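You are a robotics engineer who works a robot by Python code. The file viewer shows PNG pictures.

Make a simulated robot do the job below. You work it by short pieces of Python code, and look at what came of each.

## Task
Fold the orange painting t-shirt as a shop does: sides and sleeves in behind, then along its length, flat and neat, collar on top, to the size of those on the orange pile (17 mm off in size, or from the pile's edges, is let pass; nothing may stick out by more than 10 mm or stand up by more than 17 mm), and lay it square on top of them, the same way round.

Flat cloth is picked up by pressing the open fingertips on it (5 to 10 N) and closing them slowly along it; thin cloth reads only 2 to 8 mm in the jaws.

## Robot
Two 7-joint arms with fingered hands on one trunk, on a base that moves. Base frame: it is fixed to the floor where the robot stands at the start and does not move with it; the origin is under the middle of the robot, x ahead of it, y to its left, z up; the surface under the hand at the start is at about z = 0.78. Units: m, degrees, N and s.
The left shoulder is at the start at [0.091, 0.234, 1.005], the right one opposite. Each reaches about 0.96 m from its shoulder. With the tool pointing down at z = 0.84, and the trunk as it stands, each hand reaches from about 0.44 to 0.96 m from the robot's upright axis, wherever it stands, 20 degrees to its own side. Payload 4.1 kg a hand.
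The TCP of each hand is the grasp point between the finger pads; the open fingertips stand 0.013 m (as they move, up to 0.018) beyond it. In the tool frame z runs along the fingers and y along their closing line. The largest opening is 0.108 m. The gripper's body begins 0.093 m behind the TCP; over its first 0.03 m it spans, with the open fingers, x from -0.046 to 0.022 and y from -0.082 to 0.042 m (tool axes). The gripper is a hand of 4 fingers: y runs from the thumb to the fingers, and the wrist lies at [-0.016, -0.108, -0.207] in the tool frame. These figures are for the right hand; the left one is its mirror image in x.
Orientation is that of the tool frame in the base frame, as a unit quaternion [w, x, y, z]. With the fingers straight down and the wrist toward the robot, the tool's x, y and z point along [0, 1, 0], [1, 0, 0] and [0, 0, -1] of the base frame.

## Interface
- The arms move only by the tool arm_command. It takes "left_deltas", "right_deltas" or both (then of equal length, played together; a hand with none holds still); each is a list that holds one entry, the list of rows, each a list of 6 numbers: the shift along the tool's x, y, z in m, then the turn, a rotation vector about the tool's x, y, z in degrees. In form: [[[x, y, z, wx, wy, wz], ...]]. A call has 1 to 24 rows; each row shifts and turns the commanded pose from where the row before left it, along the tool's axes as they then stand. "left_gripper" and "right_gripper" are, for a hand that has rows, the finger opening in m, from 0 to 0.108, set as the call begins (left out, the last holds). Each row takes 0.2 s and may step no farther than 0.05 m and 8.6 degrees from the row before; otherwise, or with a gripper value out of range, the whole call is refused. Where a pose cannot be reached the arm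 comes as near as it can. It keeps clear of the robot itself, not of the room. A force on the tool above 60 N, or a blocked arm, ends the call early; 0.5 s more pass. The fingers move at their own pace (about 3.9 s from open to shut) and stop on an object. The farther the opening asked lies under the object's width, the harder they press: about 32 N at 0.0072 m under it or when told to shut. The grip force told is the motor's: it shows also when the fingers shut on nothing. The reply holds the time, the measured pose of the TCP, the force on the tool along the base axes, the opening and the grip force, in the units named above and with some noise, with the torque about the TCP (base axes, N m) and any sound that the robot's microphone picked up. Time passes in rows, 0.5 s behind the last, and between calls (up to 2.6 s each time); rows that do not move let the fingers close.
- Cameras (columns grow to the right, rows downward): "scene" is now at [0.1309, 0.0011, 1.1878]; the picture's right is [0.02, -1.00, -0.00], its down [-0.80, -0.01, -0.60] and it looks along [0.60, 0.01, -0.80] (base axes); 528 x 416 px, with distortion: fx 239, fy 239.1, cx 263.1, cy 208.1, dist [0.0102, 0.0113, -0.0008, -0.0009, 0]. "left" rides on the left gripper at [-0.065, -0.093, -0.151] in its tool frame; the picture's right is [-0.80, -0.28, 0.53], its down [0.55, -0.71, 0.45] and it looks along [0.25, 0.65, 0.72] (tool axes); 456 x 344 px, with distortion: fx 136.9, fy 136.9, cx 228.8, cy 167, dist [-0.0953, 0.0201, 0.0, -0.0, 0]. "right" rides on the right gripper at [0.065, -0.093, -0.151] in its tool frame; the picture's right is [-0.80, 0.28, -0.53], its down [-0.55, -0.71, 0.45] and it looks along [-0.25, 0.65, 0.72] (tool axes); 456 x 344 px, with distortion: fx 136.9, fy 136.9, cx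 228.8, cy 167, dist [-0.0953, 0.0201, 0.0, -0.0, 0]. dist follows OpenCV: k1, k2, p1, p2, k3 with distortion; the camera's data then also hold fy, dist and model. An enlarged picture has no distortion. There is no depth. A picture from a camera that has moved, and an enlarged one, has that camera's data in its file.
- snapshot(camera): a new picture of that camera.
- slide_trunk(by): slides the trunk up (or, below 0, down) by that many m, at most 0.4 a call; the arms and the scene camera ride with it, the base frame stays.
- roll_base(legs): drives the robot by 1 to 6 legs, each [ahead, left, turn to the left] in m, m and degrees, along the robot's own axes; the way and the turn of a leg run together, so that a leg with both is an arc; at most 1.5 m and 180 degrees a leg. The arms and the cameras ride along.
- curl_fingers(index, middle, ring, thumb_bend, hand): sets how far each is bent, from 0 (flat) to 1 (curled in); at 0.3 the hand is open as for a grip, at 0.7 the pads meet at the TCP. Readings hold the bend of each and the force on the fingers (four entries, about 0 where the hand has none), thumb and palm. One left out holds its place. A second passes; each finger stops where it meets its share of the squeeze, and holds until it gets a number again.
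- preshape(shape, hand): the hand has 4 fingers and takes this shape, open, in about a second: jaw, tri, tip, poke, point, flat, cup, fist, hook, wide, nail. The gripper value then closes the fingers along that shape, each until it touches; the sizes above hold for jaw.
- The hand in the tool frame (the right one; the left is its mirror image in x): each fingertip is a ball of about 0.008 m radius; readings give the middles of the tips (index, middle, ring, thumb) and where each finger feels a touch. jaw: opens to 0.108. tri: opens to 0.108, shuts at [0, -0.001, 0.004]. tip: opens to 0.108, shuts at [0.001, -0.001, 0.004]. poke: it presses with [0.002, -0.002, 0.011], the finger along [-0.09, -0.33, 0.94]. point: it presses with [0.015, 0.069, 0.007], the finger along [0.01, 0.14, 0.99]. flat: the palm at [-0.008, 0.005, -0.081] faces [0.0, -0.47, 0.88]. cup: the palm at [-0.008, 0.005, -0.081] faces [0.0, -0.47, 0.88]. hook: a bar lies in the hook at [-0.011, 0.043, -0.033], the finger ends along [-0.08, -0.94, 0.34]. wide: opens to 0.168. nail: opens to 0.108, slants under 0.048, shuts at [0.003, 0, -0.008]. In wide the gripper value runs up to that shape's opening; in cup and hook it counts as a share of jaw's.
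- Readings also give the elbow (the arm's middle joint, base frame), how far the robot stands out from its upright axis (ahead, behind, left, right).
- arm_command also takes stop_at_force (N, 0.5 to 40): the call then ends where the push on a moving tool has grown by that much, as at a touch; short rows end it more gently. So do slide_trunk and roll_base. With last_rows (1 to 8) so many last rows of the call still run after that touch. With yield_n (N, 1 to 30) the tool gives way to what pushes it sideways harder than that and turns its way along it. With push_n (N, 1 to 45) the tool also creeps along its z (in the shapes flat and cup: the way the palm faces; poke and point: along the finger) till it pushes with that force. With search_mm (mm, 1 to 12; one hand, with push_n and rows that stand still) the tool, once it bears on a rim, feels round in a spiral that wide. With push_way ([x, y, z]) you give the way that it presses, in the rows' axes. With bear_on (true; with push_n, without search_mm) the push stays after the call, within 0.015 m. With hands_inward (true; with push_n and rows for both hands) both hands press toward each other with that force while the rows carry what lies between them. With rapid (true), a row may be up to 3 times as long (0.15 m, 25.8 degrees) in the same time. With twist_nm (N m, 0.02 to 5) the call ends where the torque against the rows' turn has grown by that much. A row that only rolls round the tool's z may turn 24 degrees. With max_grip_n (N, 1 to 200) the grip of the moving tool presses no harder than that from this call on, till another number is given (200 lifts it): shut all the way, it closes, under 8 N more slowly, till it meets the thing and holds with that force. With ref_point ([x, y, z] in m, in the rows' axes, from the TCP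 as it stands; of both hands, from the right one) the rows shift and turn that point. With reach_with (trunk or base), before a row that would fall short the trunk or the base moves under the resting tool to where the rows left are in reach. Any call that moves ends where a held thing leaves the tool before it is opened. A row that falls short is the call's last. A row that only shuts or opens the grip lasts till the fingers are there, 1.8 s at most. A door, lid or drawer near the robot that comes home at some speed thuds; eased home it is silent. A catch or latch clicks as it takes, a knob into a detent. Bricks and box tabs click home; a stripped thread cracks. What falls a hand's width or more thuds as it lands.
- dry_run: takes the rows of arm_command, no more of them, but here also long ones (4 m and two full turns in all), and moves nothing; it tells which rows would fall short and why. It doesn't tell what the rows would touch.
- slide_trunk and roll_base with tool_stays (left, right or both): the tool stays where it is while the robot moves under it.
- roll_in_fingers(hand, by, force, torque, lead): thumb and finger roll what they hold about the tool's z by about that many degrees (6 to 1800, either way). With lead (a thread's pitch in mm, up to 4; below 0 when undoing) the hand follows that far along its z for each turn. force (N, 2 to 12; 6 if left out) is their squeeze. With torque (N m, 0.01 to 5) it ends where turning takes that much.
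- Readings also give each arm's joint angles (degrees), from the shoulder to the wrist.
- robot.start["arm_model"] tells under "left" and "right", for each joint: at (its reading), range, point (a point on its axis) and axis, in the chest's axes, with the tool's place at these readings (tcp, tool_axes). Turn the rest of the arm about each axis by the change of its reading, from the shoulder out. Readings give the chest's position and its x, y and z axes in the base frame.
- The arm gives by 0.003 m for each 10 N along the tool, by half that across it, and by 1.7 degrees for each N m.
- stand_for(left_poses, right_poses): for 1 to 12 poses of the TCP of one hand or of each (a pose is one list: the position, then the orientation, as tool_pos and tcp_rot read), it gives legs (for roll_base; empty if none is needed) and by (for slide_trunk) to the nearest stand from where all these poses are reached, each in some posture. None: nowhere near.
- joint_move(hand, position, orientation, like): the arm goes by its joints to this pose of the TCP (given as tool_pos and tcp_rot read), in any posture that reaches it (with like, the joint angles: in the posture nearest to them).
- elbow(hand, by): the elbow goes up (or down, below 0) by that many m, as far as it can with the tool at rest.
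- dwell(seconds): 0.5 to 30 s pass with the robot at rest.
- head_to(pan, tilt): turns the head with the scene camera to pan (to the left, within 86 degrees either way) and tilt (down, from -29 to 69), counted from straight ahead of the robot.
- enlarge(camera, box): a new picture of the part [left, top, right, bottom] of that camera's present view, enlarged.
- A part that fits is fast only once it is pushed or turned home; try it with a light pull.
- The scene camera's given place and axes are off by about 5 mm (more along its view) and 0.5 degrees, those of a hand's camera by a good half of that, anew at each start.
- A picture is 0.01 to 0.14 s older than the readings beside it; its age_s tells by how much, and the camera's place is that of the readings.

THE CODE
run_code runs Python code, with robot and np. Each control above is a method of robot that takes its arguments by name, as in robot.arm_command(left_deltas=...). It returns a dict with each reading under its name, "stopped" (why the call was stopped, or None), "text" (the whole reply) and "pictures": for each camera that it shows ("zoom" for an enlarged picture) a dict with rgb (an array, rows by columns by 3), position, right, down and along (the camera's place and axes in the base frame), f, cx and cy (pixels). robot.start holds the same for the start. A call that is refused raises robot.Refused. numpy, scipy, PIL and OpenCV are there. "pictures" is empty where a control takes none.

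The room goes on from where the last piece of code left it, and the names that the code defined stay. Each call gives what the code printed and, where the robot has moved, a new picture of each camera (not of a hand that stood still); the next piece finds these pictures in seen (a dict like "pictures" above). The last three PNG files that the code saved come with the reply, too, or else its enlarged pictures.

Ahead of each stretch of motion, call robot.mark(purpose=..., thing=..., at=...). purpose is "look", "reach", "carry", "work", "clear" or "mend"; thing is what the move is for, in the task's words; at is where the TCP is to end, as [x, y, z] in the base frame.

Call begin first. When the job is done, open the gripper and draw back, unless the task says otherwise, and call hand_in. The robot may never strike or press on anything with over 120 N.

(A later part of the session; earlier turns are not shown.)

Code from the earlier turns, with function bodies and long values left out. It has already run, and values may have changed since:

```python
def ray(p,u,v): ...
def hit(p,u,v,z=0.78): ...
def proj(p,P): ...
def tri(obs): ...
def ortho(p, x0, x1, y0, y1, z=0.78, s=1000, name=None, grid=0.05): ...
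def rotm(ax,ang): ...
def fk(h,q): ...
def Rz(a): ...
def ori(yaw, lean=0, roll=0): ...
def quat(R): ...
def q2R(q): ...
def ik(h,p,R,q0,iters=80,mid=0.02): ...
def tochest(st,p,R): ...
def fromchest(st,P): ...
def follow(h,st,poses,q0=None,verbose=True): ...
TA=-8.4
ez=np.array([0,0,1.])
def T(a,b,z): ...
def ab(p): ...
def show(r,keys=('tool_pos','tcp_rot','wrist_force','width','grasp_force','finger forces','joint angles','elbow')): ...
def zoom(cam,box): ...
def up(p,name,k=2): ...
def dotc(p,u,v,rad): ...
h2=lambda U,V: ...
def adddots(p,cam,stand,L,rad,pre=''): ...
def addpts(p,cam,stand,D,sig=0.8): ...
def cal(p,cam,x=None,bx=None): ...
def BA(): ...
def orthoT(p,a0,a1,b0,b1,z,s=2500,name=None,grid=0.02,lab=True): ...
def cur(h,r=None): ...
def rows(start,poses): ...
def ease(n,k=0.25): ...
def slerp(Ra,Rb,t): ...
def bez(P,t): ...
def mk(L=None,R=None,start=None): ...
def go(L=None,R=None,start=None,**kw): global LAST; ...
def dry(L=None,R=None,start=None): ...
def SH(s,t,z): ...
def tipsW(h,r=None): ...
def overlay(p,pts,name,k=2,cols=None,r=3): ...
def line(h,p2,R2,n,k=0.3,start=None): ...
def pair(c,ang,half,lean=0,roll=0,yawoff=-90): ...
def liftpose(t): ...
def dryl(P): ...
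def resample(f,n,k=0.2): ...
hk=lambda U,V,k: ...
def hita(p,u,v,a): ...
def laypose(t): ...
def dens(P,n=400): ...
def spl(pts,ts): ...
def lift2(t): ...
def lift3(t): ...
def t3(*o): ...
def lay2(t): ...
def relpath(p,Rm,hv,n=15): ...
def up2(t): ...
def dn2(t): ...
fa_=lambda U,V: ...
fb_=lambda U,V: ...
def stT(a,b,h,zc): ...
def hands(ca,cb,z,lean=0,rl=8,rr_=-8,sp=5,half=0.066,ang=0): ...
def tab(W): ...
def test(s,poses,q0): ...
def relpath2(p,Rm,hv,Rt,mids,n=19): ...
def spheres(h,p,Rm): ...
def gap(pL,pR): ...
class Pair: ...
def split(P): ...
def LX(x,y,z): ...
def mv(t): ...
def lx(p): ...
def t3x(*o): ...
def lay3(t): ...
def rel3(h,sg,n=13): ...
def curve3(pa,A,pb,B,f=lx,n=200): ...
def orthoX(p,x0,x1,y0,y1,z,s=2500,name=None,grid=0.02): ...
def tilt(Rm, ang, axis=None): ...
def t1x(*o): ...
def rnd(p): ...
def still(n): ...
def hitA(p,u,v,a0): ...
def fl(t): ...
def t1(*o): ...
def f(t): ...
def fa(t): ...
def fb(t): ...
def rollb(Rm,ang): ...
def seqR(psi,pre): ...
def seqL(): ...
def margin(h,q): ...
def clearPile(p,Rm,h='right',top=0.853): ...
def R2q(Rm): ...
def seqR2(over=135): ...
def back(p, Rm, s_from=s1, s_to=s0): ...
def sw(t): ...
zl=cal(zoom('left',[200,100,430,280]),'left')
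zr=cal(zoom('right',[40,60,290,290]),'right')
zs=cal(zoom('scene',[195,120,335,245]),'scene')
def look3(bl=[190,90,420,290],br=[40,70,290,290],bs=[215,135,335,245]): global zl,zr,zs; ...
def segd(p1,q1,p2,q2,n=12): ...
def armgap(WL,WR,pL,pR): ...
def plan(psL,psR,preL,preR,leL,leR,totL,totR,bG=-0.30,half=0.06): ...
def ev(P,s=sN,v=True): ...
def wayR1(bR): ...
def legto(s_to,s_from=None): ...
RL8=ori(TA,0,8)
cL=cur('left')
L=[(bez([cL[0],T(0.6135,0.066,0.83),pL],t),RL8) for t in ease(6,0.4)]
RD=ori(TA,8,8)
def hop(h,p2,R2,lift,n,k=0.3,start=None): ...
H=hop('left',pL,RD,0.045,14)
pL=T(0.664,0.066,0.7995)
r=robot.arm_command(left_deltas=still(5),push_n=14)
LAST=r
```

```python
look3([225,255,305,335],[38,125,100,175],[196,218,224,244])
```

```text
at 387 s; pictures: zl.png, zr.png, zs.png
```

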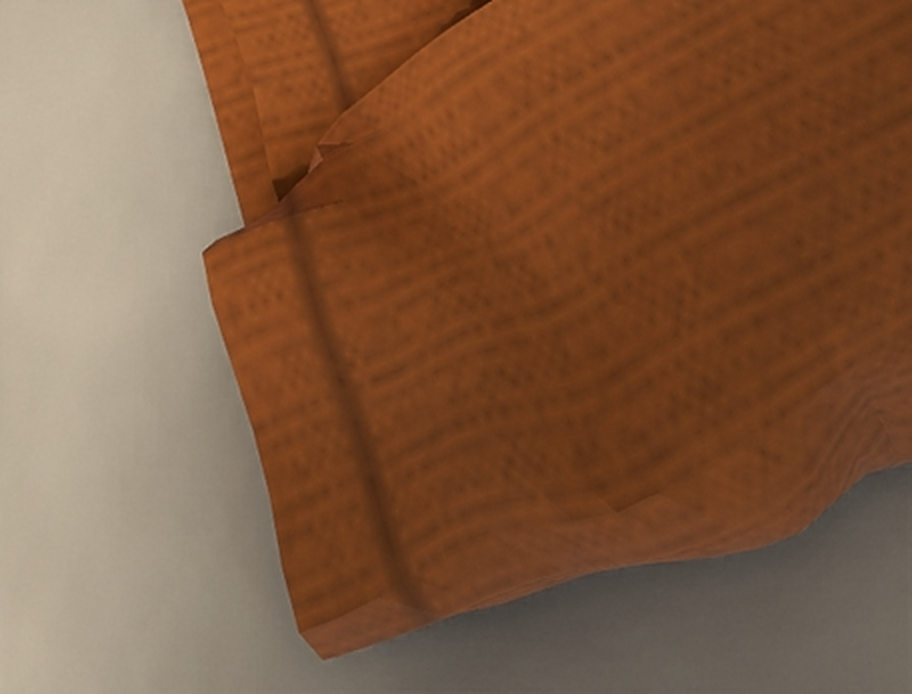

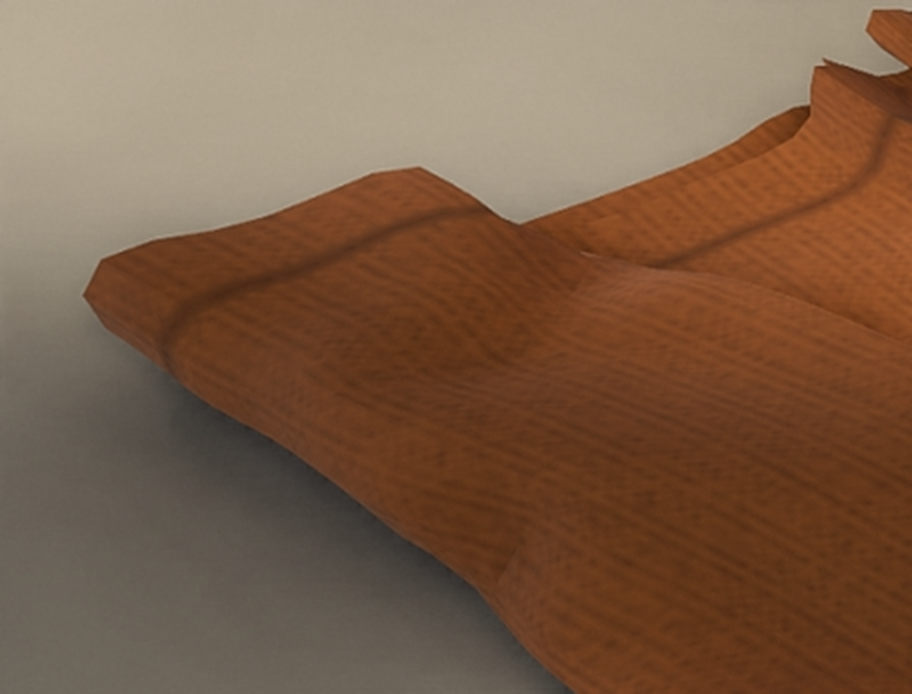

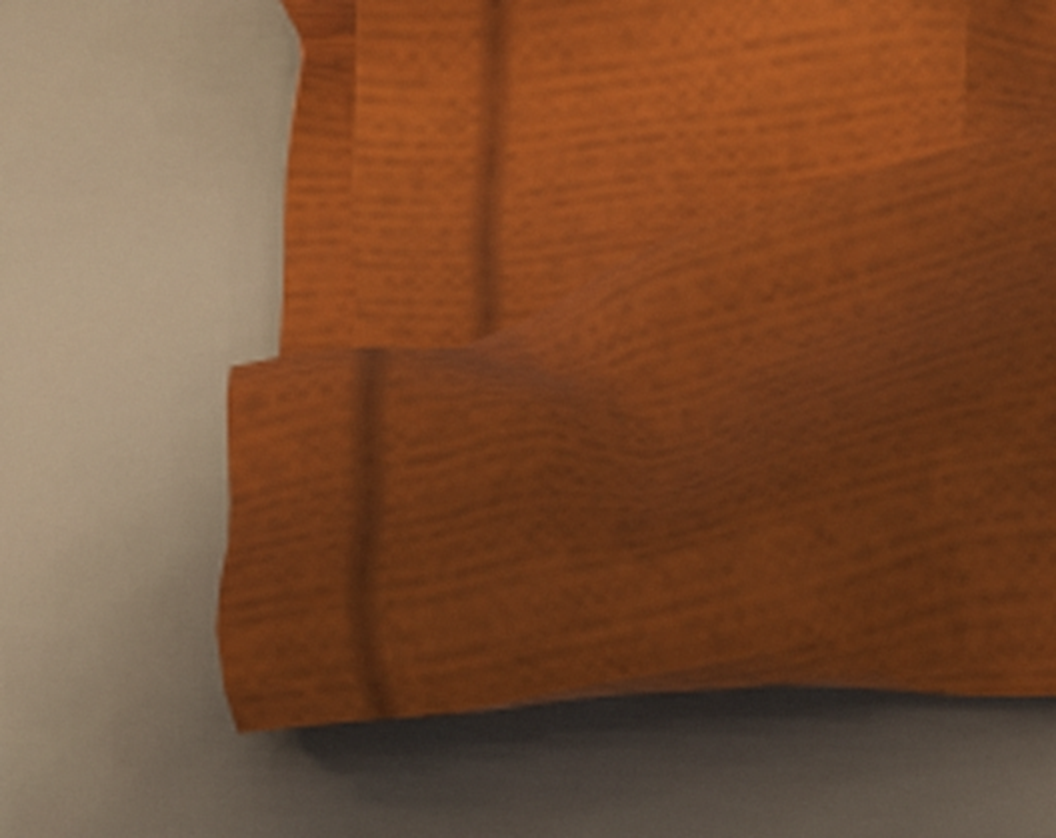

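```python
qLn=np.array(LAST['left_joint angles']);qRn=np.array(LAST['right_joint angles'])
def plan2(psL=0,psR=8,preL=15,preR=15,leL=25,leR=12,totL=118,totR=115):
    gL=rollb(ori(TA+psL,-3,0),-preL);gR=rollb(ori(TA+psR,-3,0),-preR)
    hL=tilt(gL,-leL);hR=tilt(gR,leR)
    way=[(-0.238,0.80,0,0),(-0.30,0.90,30,0.2),(-0.55,0.96,45,0.4),(-0.70,0.99,65,0.6),(-0.665,0.955,75,0.65),(-0.62,0.965,100,0.8),(-0.56,0.935,140,0.95),(-0.525,0.90,160,1),(-0.40,0.905,170,1)]
    P=[((T(0.675,-0.262,0.80),gL),(T(0.45,-0.24,0.89),tilt(gR,10))),((T(0.665,-0.262,0.805),hL),(T(0.552,-0.238,0.80),gR))]
    for b_,z_,ph,f in way[1:]:
        d=0.027*np.array([-np.cos(np.radians(ph)),np.sin(np.radians(ph))])
        P.append(((T(0.662,b_+d[0],z_+d[1]),rollb(hL,f*totL)),(T(0.548,b_,z_),rollb(hR,f*totR))))
    return gL,gR,hL,hR,P
gL,gR,hL,hR,P=plan2()
for st_ in[(0.02,-0.07,-37,1.21),(0.03,-0.08,-40,1.25)]:
    print(st_);ev(P,stT(*st_))
```

```text
(0.02, -0.07, -37, 1.21)
[ 0.68 -0.26  0.8 ] err 0.000 0.000 m 13 16 gap 0.033 arm 0.036 clr 0.074 0.161 wall 0.113 [  54.   42.  -78.  102.   29. -102.  105.] [ 39.  26. -71. 128.  13. -64.  59.] [0.58 0.04 1.06] [ 0.08 -0.55  0.95]
[ 0.66 -0.26  0.8 ] err 0.000 0.000 m 28 38 gap 0.046 arm 0.091 clr 0.096 0.078 wall 0.097 [ 64.  47. -81.  96.  62. -87.  95.] [ 47.  15. -72. 100.  28. -54.  52.] [0.61 0.03 1.13] [ 0.15 -0.51  0.96]
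[ 0.66 -0.32  0.91] err 0.000 0.000 m 36 31 gap 0.050 arm 0.112 clr 0.173 0.149 wall 0.100 [ 64.  55. -70. 108.  61. -77. 100.] [ 55.  22. -73. 113.  15. -69.  49.] [0.61 0.08 1.16] [ 0.16 -0.55  1.01]
[ 0.66 -0.57  0.98] err 0.000 0.000 m 50 34 gap 0.050 arm 0.109 clr 0.176 0.164 wall 0.100 [ 67.  27. -55.  77.  49. -65.  95.] [ 59.  42. -67. 110.  23. -63.  25.] [ 0.57 -0.09  1.11] [ 0.09 -0.65  1.09]
[ 0.66 -0.71  1.01] err 0.000 0.000 m 30 45 gap 0.050 arm 0.108 clr 0.175 0.173 wall 0.100 [ 70.   7. -45.  47.  42. -36.  88.] [ 56.  45. -62.  99.  13. -57.   5.] [ 0.49 -0.2   1.1 ] [ 0.06 -0.65  1.09]
[ 0.66 -0.67  0.98] err 0.000 0.000 m 32 45 gap 0.050 arm 0.109 clr 0.131 0.131 wall 0.100 [ 58.   9. -37.  59.  32. -34.  87.] [ 48.  38. -58.  99.   1. -62.   0.] [ 0.49 -0.15  1.03] [ 0.07 -0.62  1.03]
[ 0.66 -0.62  0.99] err 0.000 0.000 m 33 46 gap 0.050 arm 0.111 clr 0.107 0.115 wall 0.100 [ 44.  10. -28.  73.  32. -22.  80.] [ 41.  26. -54.  98. -21. -67. -13.] [ 0.47 -0.09  0.96] [ 0.09 -0.56  0.96]
[ 0.66 -0.54  0.95] err 0.000 0.000 m 43 38 gap 0.051 arm 0.118 clr 0.033 0.056 wall 0.100 [ 36.  20. -39.  77.  56.   8.  68.] [ 32.  15. -53.  89. -48. -63. -19.] [ 0.48 -0.01  0.93] [ 0.08 -0.48  0.9 ]
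[ 0.66 -0.5   0.91] err 0.000 0.000 m 48 34 gap 0.051 arm 0.122 clr -0.007 0.013 wall 0.100 [ 36.  25. -53.  71.  57.  28.  76.] [ 28.  11. -55.  82. -61. -61. -15.] [0.49 0.02 0.94] [ 0.08 -0.45  0.88]
[ 0.66 -0.37  0.91] err 0.000 0.000 m 55 22 gap 0.052 arm 0.124 clr -0.001 0.038 wall 0.100 [ 24.  40. -49.  89.  56.  28.  77.] [ 26.  -1. -61.  80. -66. -70. -18.] [0.49 0.14 0.94] [ 0.1  -0.37  0.87]
(0.03, -0.08, -40, 1.25)
[ 0.68 -0.26  0.8 ] err 0.000 0.000 m 13 21 gap 0.033 arm 0.036 clr 0.074 0.161 wall 0.113 [  44.   43.  -73.  101.   22. -102.  103.] [ 35.  22. -73. 123.  10. -61.  54.] [0.58 0.04 1.06] [ 0.05 -0.53  0.96]
[ 0.66 -0.26  0.8 ] err 0.000 0.000 m 27 34 gap 0.046 arm 0.091 clr 0.096 0.078 wall 0.097 [ 55.  49. -77.  98.  56. -88.  96.] [ 43.  11. -73.  94.  25. -51.  49.] [0.61 0.03 1.13] [ 0.14 -0.49  0.98]
[ 0.66 -0.32  0.91] err 0.000 0.000 m 33 35 gap 0.050 arm 0.112 clr 0.173 0.149 wall 0.100 [ 55.  57. -65. 111.  55. -77. 101.] [ 49.  16. -74. 109.  10. -67.  46.] [0.62 0.08 1.17] [ 0.15 -0.54  1.02]
[ 0.66 -0.57  0.98] err 0.000 0.000 m 49 37 gap 0.050 arm 0.109 clr 0.176 0.164 wall 0.100 [ 59.  29. -52.  83.  43. -66.  97.] [ 55.  36. -67. 107.  18. -62.  23.] [ 0.58 -0.09  1.11] [ 0.09 -0.63  1.09]
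[ 0.66 -0.71  1.01] err 0.000 0.000 m 33 48 gap 0.050 arm 0.108 clr 0.175 0.173 wall 0.100 [ 61.  10. -40.  55.  33. -38.  90.] [ 53.  39. -62.  96.   8. -56.   3.] [ 0.5  -0.19  1.09] [ 0.06 -0.64  1.09]
[ 0.66 -0.67  0.98] err 0.000 0.000 m 33 49 gap 0.050 arm 0.110 clr 0.131 0.131 wall 0.100 [ 50.  10. -33.  64.  27. -34.  87.] [ 45.  31. -58.  95.  -5. -59.  -1.] [ 0.49 -0.15  1.03] [ 0.07 -0.6   1.03]
[ 0.66 -0.62  0.99] err 0.000 0.000 m 34 45 gap 0.050 arm 0.112 clr 0.107 0.115 wall 0.100 [ 37.  11. -25.  76.  31. -20.  78.] [ 38.  22. -56.  93. -26. -63. -12.] [ 0.46 -0.09  0.97] [ 0.08 -0.55  0.98]
[ 0.66 -0.54  0.95] err 0.000 0.000 m 46 35 gap 0.051 arm 0.118 clr 0.033 0.056 wall 0.100 [ 31.  23. -40.  77.  56.  13.  68.] [ 31.  12. -57.  83. -53. -60. -13.] [ 0.49 -0.01  0.96] [ 0.08 -0.48  0.93]
[ 0.66 -0.5   0.91] err 0.000 0.000 m 50 31 gap 0.051 arm 0.122 clr -0.007 0.013 wall 0.100 [ 32.  27. -53.  69.  55.  33.  77.] [ 28.   8. -59.  75. -65. -60.  -7.] [0.5  0.01 0.97] [ 0.08 -0.45  0.92]
[ 0.66 -0.37  0.91] err 0.000 0.000 m 58 20 gap 0.052 arm 0.124 clr -0.001 0.038 wall 0.100 [ 20.  40. -50.  86.  54.  34.  78.] [ 25.  -3. -65.  73. -70. -69. -11.] [0.5  0.13 0.97] [ 0.1  -0.37  0.91]
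at 387 s; pictures: none, as the robot has not moved
```

```python
S3=stT(0.025,-0.075,-38,1.24);bx=LAST['robot x, y, heading'];sN=(bx[0],bx[1],bx[2],1.21)
eL=back(T(0.672,-0.255,0.895),gL,S3,sN);eR=back(T(0.44,-0.24,0.915),tilt(gR,12),S3,sN)
print(ab(eL[0]),ab(eR[0]),gap(eL,eR))
cL,cR=cur('left'),cur('right')
tt=ease(16,0.25)
L=[(bez([cL[0],cL[0]+0.09*ez,eL[0]+0.02*ez,eL[0]],t),slerp(cL[1],eL[1],max(0,(t-0.15)/0.85))) for t in tt]
R=[(bez([cR[0],T(0.42,-0.2,0.92),eR[0]],t),slerp(cR[1],eR[1],t)) for t in tt]
print(min(gap(a,b) for a,b in zip(L,R)));dry(L,R)
```

```text
[0.5652 0.1474 0.865 ] [0.3533 0.0517 0.885 ] 0.07930175208886185
0.07930175208886177
every row is in reach
left fingertips at the last pose, as now bent (base frame): [[0.59, 0.06, 0.856], [0.585, 0.076, 0.862], [0.579, 0.091, 0.868], [0.577, 0.061, 0.859]]
right fingertips at the last pose, as now bent (base frame): [[0.384, 0.024, 0.893], [0.393, 0.008, 0.889], [0.402, -0.007, 0.889], [0.329, -0.017, 0.871]]
at 387 s; pictures: scene
```

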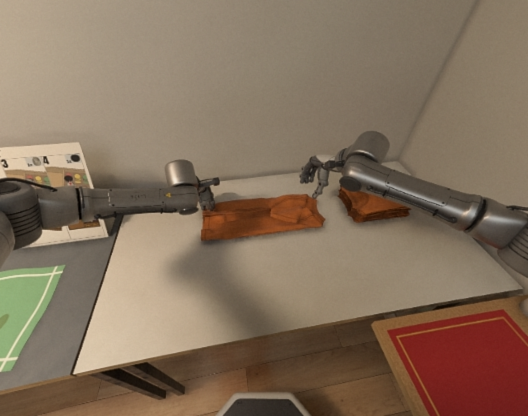

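```python
robot.mark(purpose='reach',thing='orange painting t-shirt, at both shoulders',at=rnd(T(0.672,-0.255,0.895)))
pR=T(0.44,-0.24,0.885)
R=[(cR[0]+(pR-cR[0])*t,slerp(cR[1],tilt(gR,12),t)) for t in ease(10,0.3)]
L=[(bez([cL[0],cL[0]+0.09*ez,eL[0]+0.02*ez,eL[0]],t),slerp(cL[1],eL[1],max(0,(t-0.15)/0.85))) for t in ease(10,0.3)]
r=go(L,R,right_gripper=0.03)
if r['stopped'] is None:
    r=robot.slide_trunk(by=0.03);LAST=r
    ZH=zoom('scene',[195,180,335,255]);up(ZH,'zh.png',2)
    r=robot.roll_base(legs=[legto(S3)],tool_stays='right');LAST=r;show(r)
print(ab(cur('left')[0]),ab(cur('right')[0]))
zl=cal(zoom('left',[150,120,350,300]),'left');zr=cal(zoom('right',[100,60,300,220]),'right');up(zl,'zl.png',2);up(zr,'zr.png',2)
```

```text
t 388.9 stopped stopped in row 4 (left hand): the held thing left the tool; the commanded pose is now the measured one base [-0.0892, 0.0158, -18.4] chest [-0.0839, 0.012, 1.2097]
left {'tool_pos': [0.6492, -0.0162, 0.8424], 'tcp_rot': [-0.02, 0.731, 0.677, -0.077], 'wrist_force': [1.3, 1.2, 0.8], 'width': 0.0136, 'grasp_force': 0.0, 'finger forces': [0.0, 0.0, 0.0, 0.1, 0.0, 0.0], 'joint angles': [65.6, 51.9, -83.8, 98.7, 45.6, -61.6, 90.7], 'elbow': [0.429, 0.326, 1.151]}
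right {'tool_pos': [0.5077, -0.3371, 0.9065], 'tcp_rot': [-0.048, 0.698, 0.703, 0.13], 'wrist_force': [-2.2, -0.2, -0.6], 'width': 0.0296, 'grasp_force': 0.1, 'finger forces': [0.0, 0.1, 0.1, 0.0, 0.0, 0.0], 'joint angles': [44.8, 52.4, -53.6, 111.0, 42.6, -51.9, 54.7], 'elbow': [0.069, -0.558, 1.066]}
  >> left joints allow a turn about the tool's z of: [50.0, -110.0]
  >> right joints allow a turn about the tool's z of: [130.0, -200.0]
  >> stopped in row 4 (left hand): the held thing left the tool; the commanded pose is now the measured one
left off mm [ 68.5 -79.5 -22.6] deg [-21.3   8.  -22.4]
right off mm [107.5 -35.4  21.5] deg [ 1.2 10.2  0.9]
[0.6446 0.0788 0.8424] [ 0.5515 -0.2593  0.9065]
at 389 s; pictures: scene, right, left, zl.png, zr.png
```

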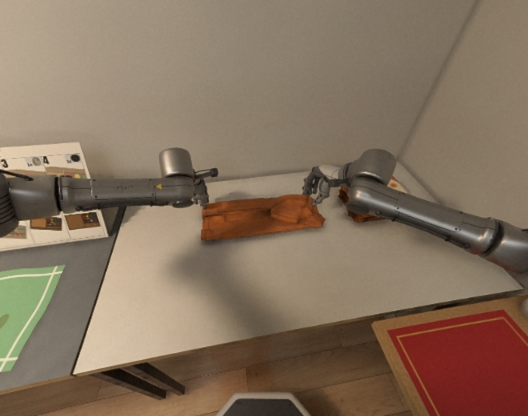

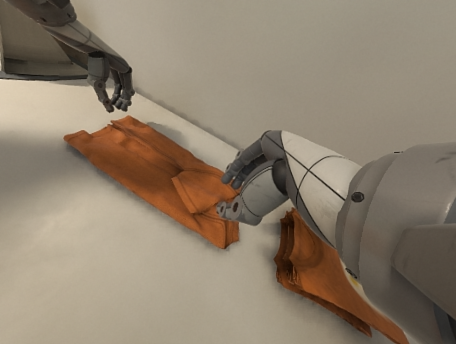

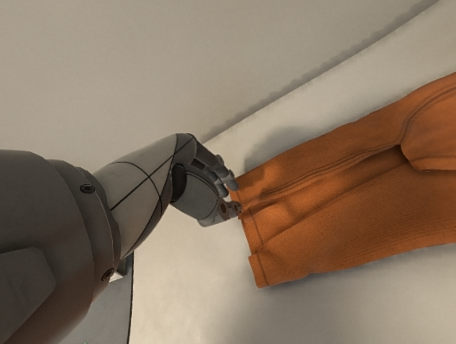

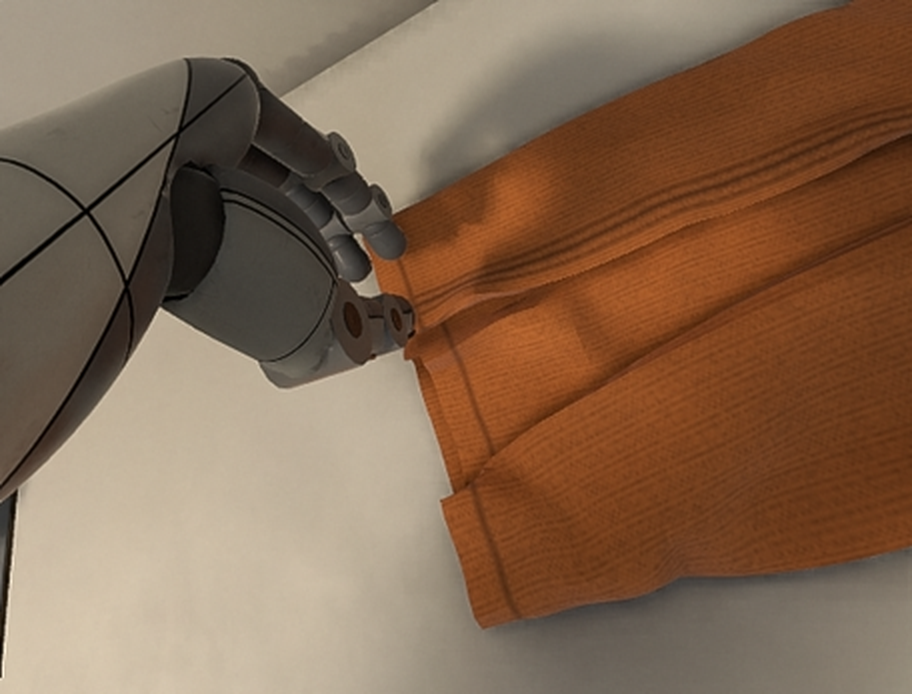

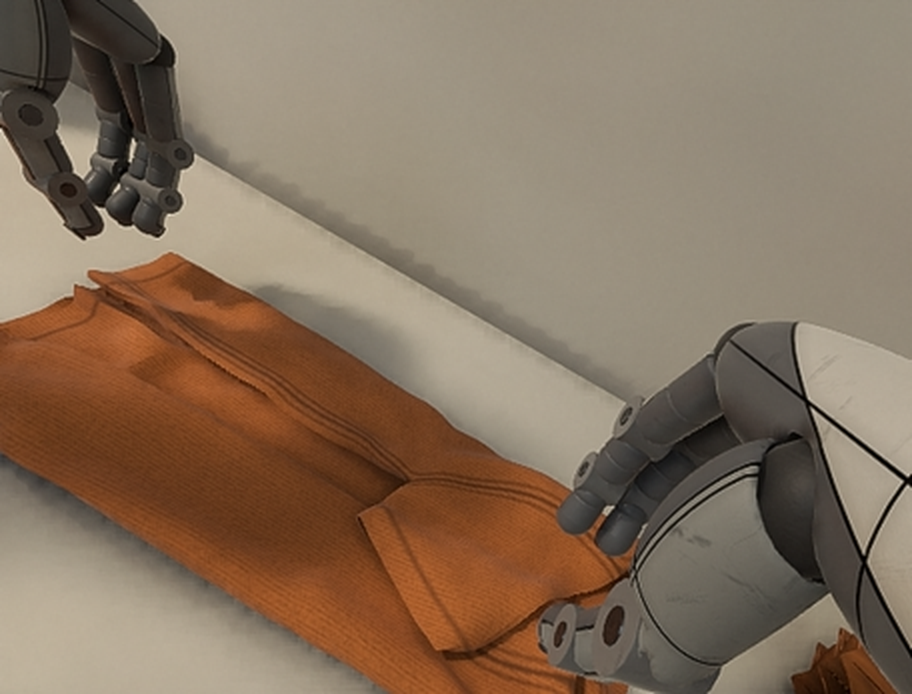

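```python
cL,cR=cur('left'),cur('right')
tt=ease(9,0.3)
R=[(cR[0]+(pR-cR[0])*t,slerp(cR[1],tilt(gR,12),t)) for t in tt]
L=[(bez([cL[0],eL[0]+0.02*ez,eL[0]],t),slerp(cL[1],eL[1],t)) for t in tt]
r=go(L,R,left_gripper=0.03)
if r['stopped'] is None:
    r=robot.slide_trunk(by=0.03);LAST=r
    ZH=zoom('scene',[195,180,335,255]);up(ZH,'zh.png',2)
    r=robot.roll_base(legs=[legto(S3)],tool_stays='right');LAST=r;show(r)
print(ab(cur('left')[0]),ab(cur('right')[0]))
zl=cal(zoom('left',[150,120,350,300]),'left');zr=cal(zoom('right',[100,60,300,220]),'right');up(zl,'zl.png',2);up(zr,'zr.png',2)
```

```text
t 391.2 stopped None base [-0.0892, 0.0158, -18.4] chest [-0.0847, 0.0121, 1.2087]
left {'tool_pos': [0.581, 0.0633, 0.8653], 'tcp_rot': [-0.09, 0.575, 0.807, 0.095], 'wrist_force': [2.4, 3.5, 3.0], 'width': 0.0293, 'grasp_force': 0.0, 'finger forces': [0.0, 0.1, 0.0, 0.0, 0.0, 0.1], 'joint angles': [68.0, 51.4, -89.1, 113.7, 42.2, -100.6, 114.3], 'elbow': [0.433, 0.318, 1.158]}
right {'tool_pos': [0.4001, -0.3021, 0.8852], 'tcp_rot': [0.025, 0.689, 0.7, 0.185], 'wrist_force': [-1.7, -0.2, -1.0], 'width': 0.0299, 'grasp_force': 0.1, 'finger forces': [0.0, 0.0, 0.1, 0.0, 0.0, 0.1], 'joint angles': [22.9, 53.8, -49.1, 129.5, 13.2, -51.7, 63.8], 'elbow': [-0.042, -0.553, 0.9971]}
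  >> left joints allow a turn about the tool's z of: [270.0, -60.0]
  >> right joints allow a turn about the tool's z of: [70.0, -50.0]
left off mm [0.3 0.  0.3] deg [-0.2 -0.  -0.1]
right off mm [-0.1 -0.4  0.2] deg [-0.1 -0.2  0. ]
t 396.7 stopped None base [0.0141, -0.0808, -46.2] chest [0.0178, -0.0812, 1.24]
left {'tool_pos': [0.6292, -0.348, 0.8951], 'tcp_rot': [-0.064, 0.753, 0.644, 0.114], 'wrist_force': [0.0, 3.0, 0.4], 'width': 0.0293, 'grasp_force': 0.0, 'finger forces': [0.1, 0.0, 0.0, 0.0, 0.0, 0.0], 'joint angles': [68.1, 51.3, -89.4, 113.7, 42.2, -100.4, 114.5], 'elbow': [0.618, -0.055, 1.19]}
right {'tool_pos': [0.4002, -0.3, 0.9152], 'tcp_rot': [0.024, 0.689, 0.7, 0.184], 'wrist_force': [-3.1, 1.8, -0.3], 'width': 0.0299, 'grasp_force': 0.1, 'finger forces': [0.0, 0.1, 0.1, 0.0, 0.0, 0.1], 'joint angles': [35.9, 25.2, -71.5, 129.4, 8.7, -63.9, 56.9], 'elbow': [-0.021, -0.549, 0.96]}
[ 0.6733 -0.2524  0.8951] [ 0.4397 -0.2383  0.9152]
at 397 s; pictures: scene, right, left, zh.png, zl.png, zr.png
```

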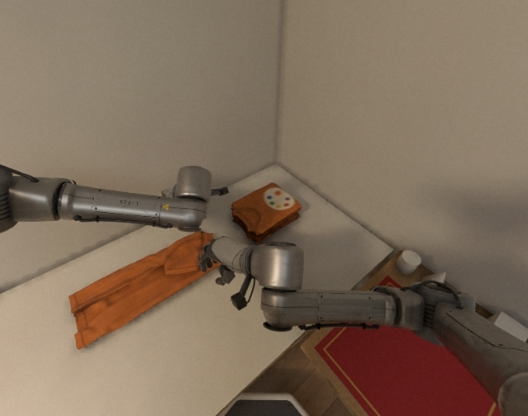

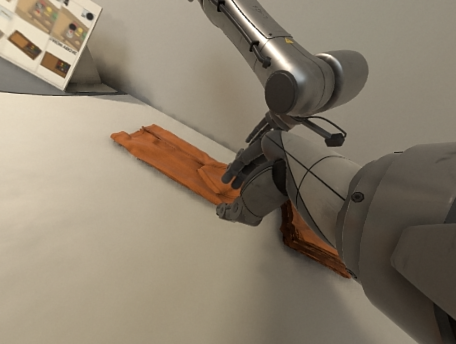

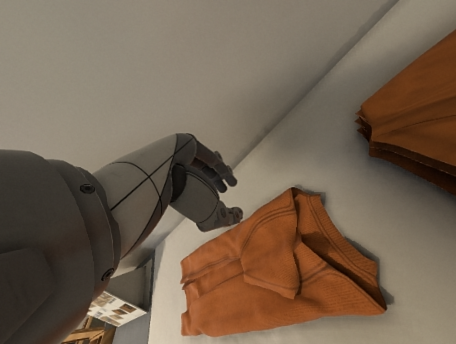

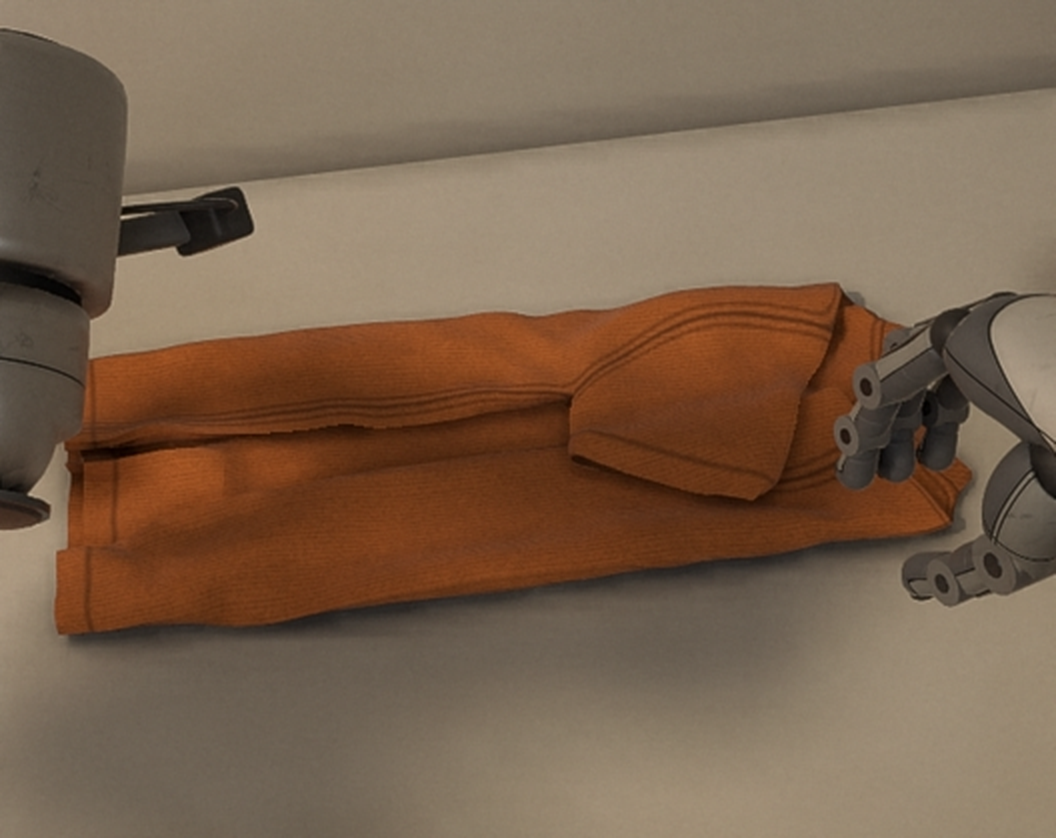

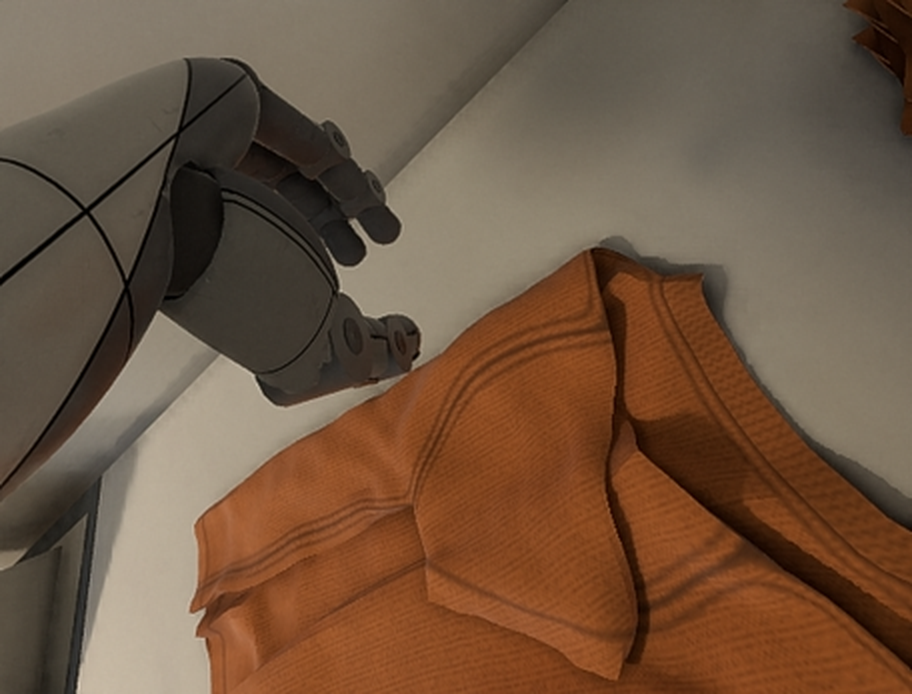

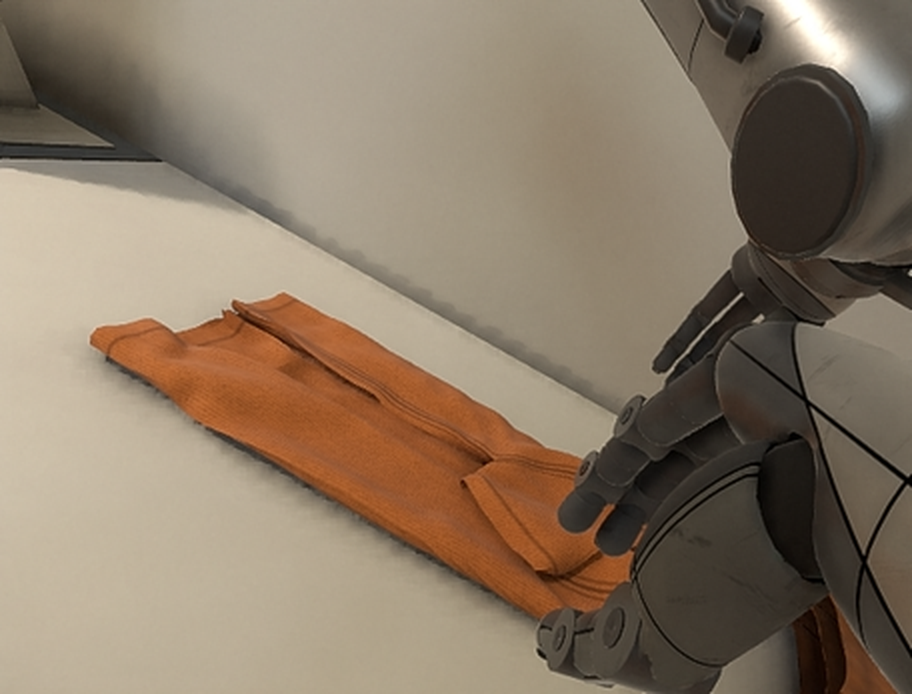

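```python
zl=cal(zoom('left',[225,175,400,325]),'left');zs=cal(zoom('scene',[150,220,240,295]),'scene');up(zl,'zl.png',2);up(zs,'zs.png',2)
orthoT(zl,0.50,0.72,-0.36,-0.12,0.79,4000,'o.png')
```

```text
at 397 s; pictures: zl.png, zs.png, o.png
```

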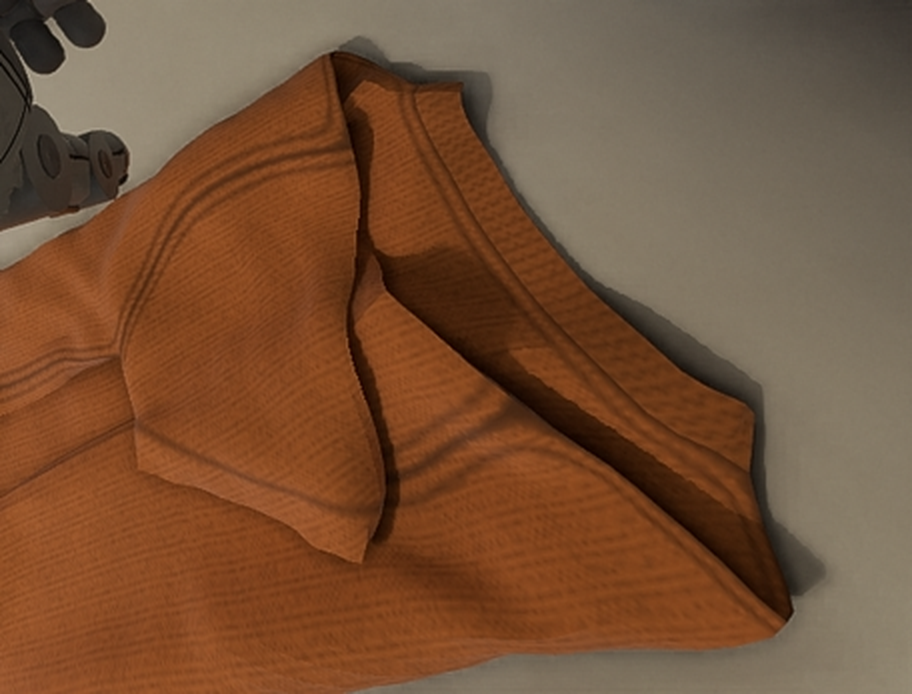

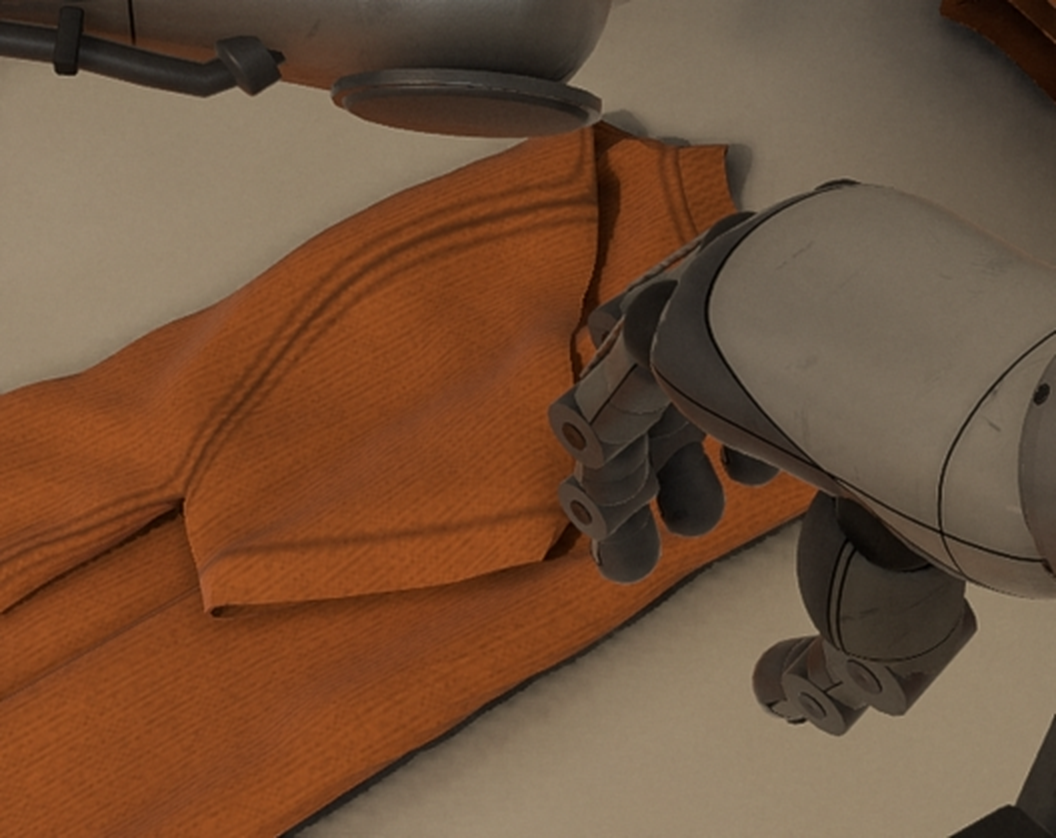

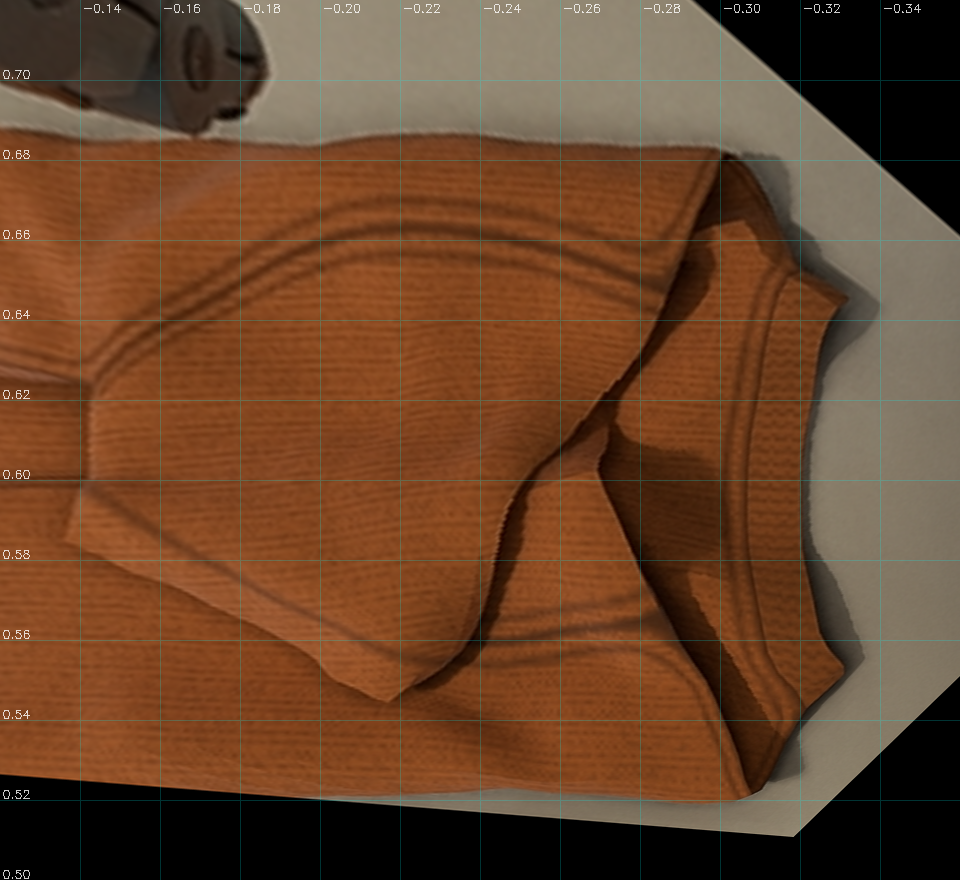

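```python
print('sleeve tip',t3((zl,362,562),(zs,543,559)),'far tip',t3((zl,463,84),(zs,727,145)),'armpit',t3((zl,122,352),(zs,184,497)))
pL=T(0.673,-0.262,0.8015)
robot.mark(purpose='reach',thing='orange painting t-shirt, at the far shoulder',at=rnd(pL))
cL=cur('left')
L=[(bez([cL[0],T(0.673,-0.262,0.85),pL],t),gL) for t in ease(8,0.4)]
r=go(L,None,left_gripper=0.030)
print(np.round([ab(x) for x in tipsW('left')],4))
look3([180,140,320,260],[150,120,300,260],[170,205,240,275])
```

```text
sleeve tip (array([ 0.5458, -0.2202,  0.7959]), array([0.7, 0.7])) far tip (array([ 0.6455, -0.3313,  0.7891]), array([0.6, 0.6])) armpit (array([ 0.6238, -0.1496,  0.7958]), array([0.7, 0.7]))
t 399.5 stopped None base [0.014, -0.0808, -46.2] chest [0.0174, -0.0818, 1.24]
left {'tool_pos': [0.6269, -0.3578, 0.8019], 'tcp_rot': [-0.066, 0.753, 0.645, 0.115], 'wrist_force': [2.2, 2.9, 3.4], 'width': 0.0293, 'grasp_force': 0.0, 'finger forces': [0.0, 0.0, 0.0, 0.0, 0.1, 0.1], 'joint angles': [83.1, 40.7, -122.3, 104.4, 48.8, -77.9, 132.9], 'elbow': [0.5939, -0.143, 1.239]}
right {'tool_pos': [0.3999, -0.3006, 0.9151], 'tcp_rot': [0.024, 0.689, 0.7, 0.184], 'wrist_force': [-3.7, 0.7, 0.0], 'width': 0.0299, 'grasp_force': 0.1, 'finger forces': [0.0, 0.1, 0.1, 0.0, 0.0, 0.0], 'joint angles': [35.9, 25.2, -71.5, 129.4, 8.7, -63.9, 56.9], 'elbow': [-0.021, -0.549, 0.96]}
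  >> left joints allow a turn about the tool's z of: [200.0, 0.0]
left off mm [-0.6 -0.3  0.4] deg [-0.   0.1 -0. ]
[[ 0.6959 -0.27    0.7956]
 [ 0.6952 -0.2519  0.8021]
 [ 0.6951 -0.2369  0.8097]
 [ 0.6493 -0.2598  0.7982]]
at 399 s; pictures: scene, left, zl.png, zr.png, zs.png
```

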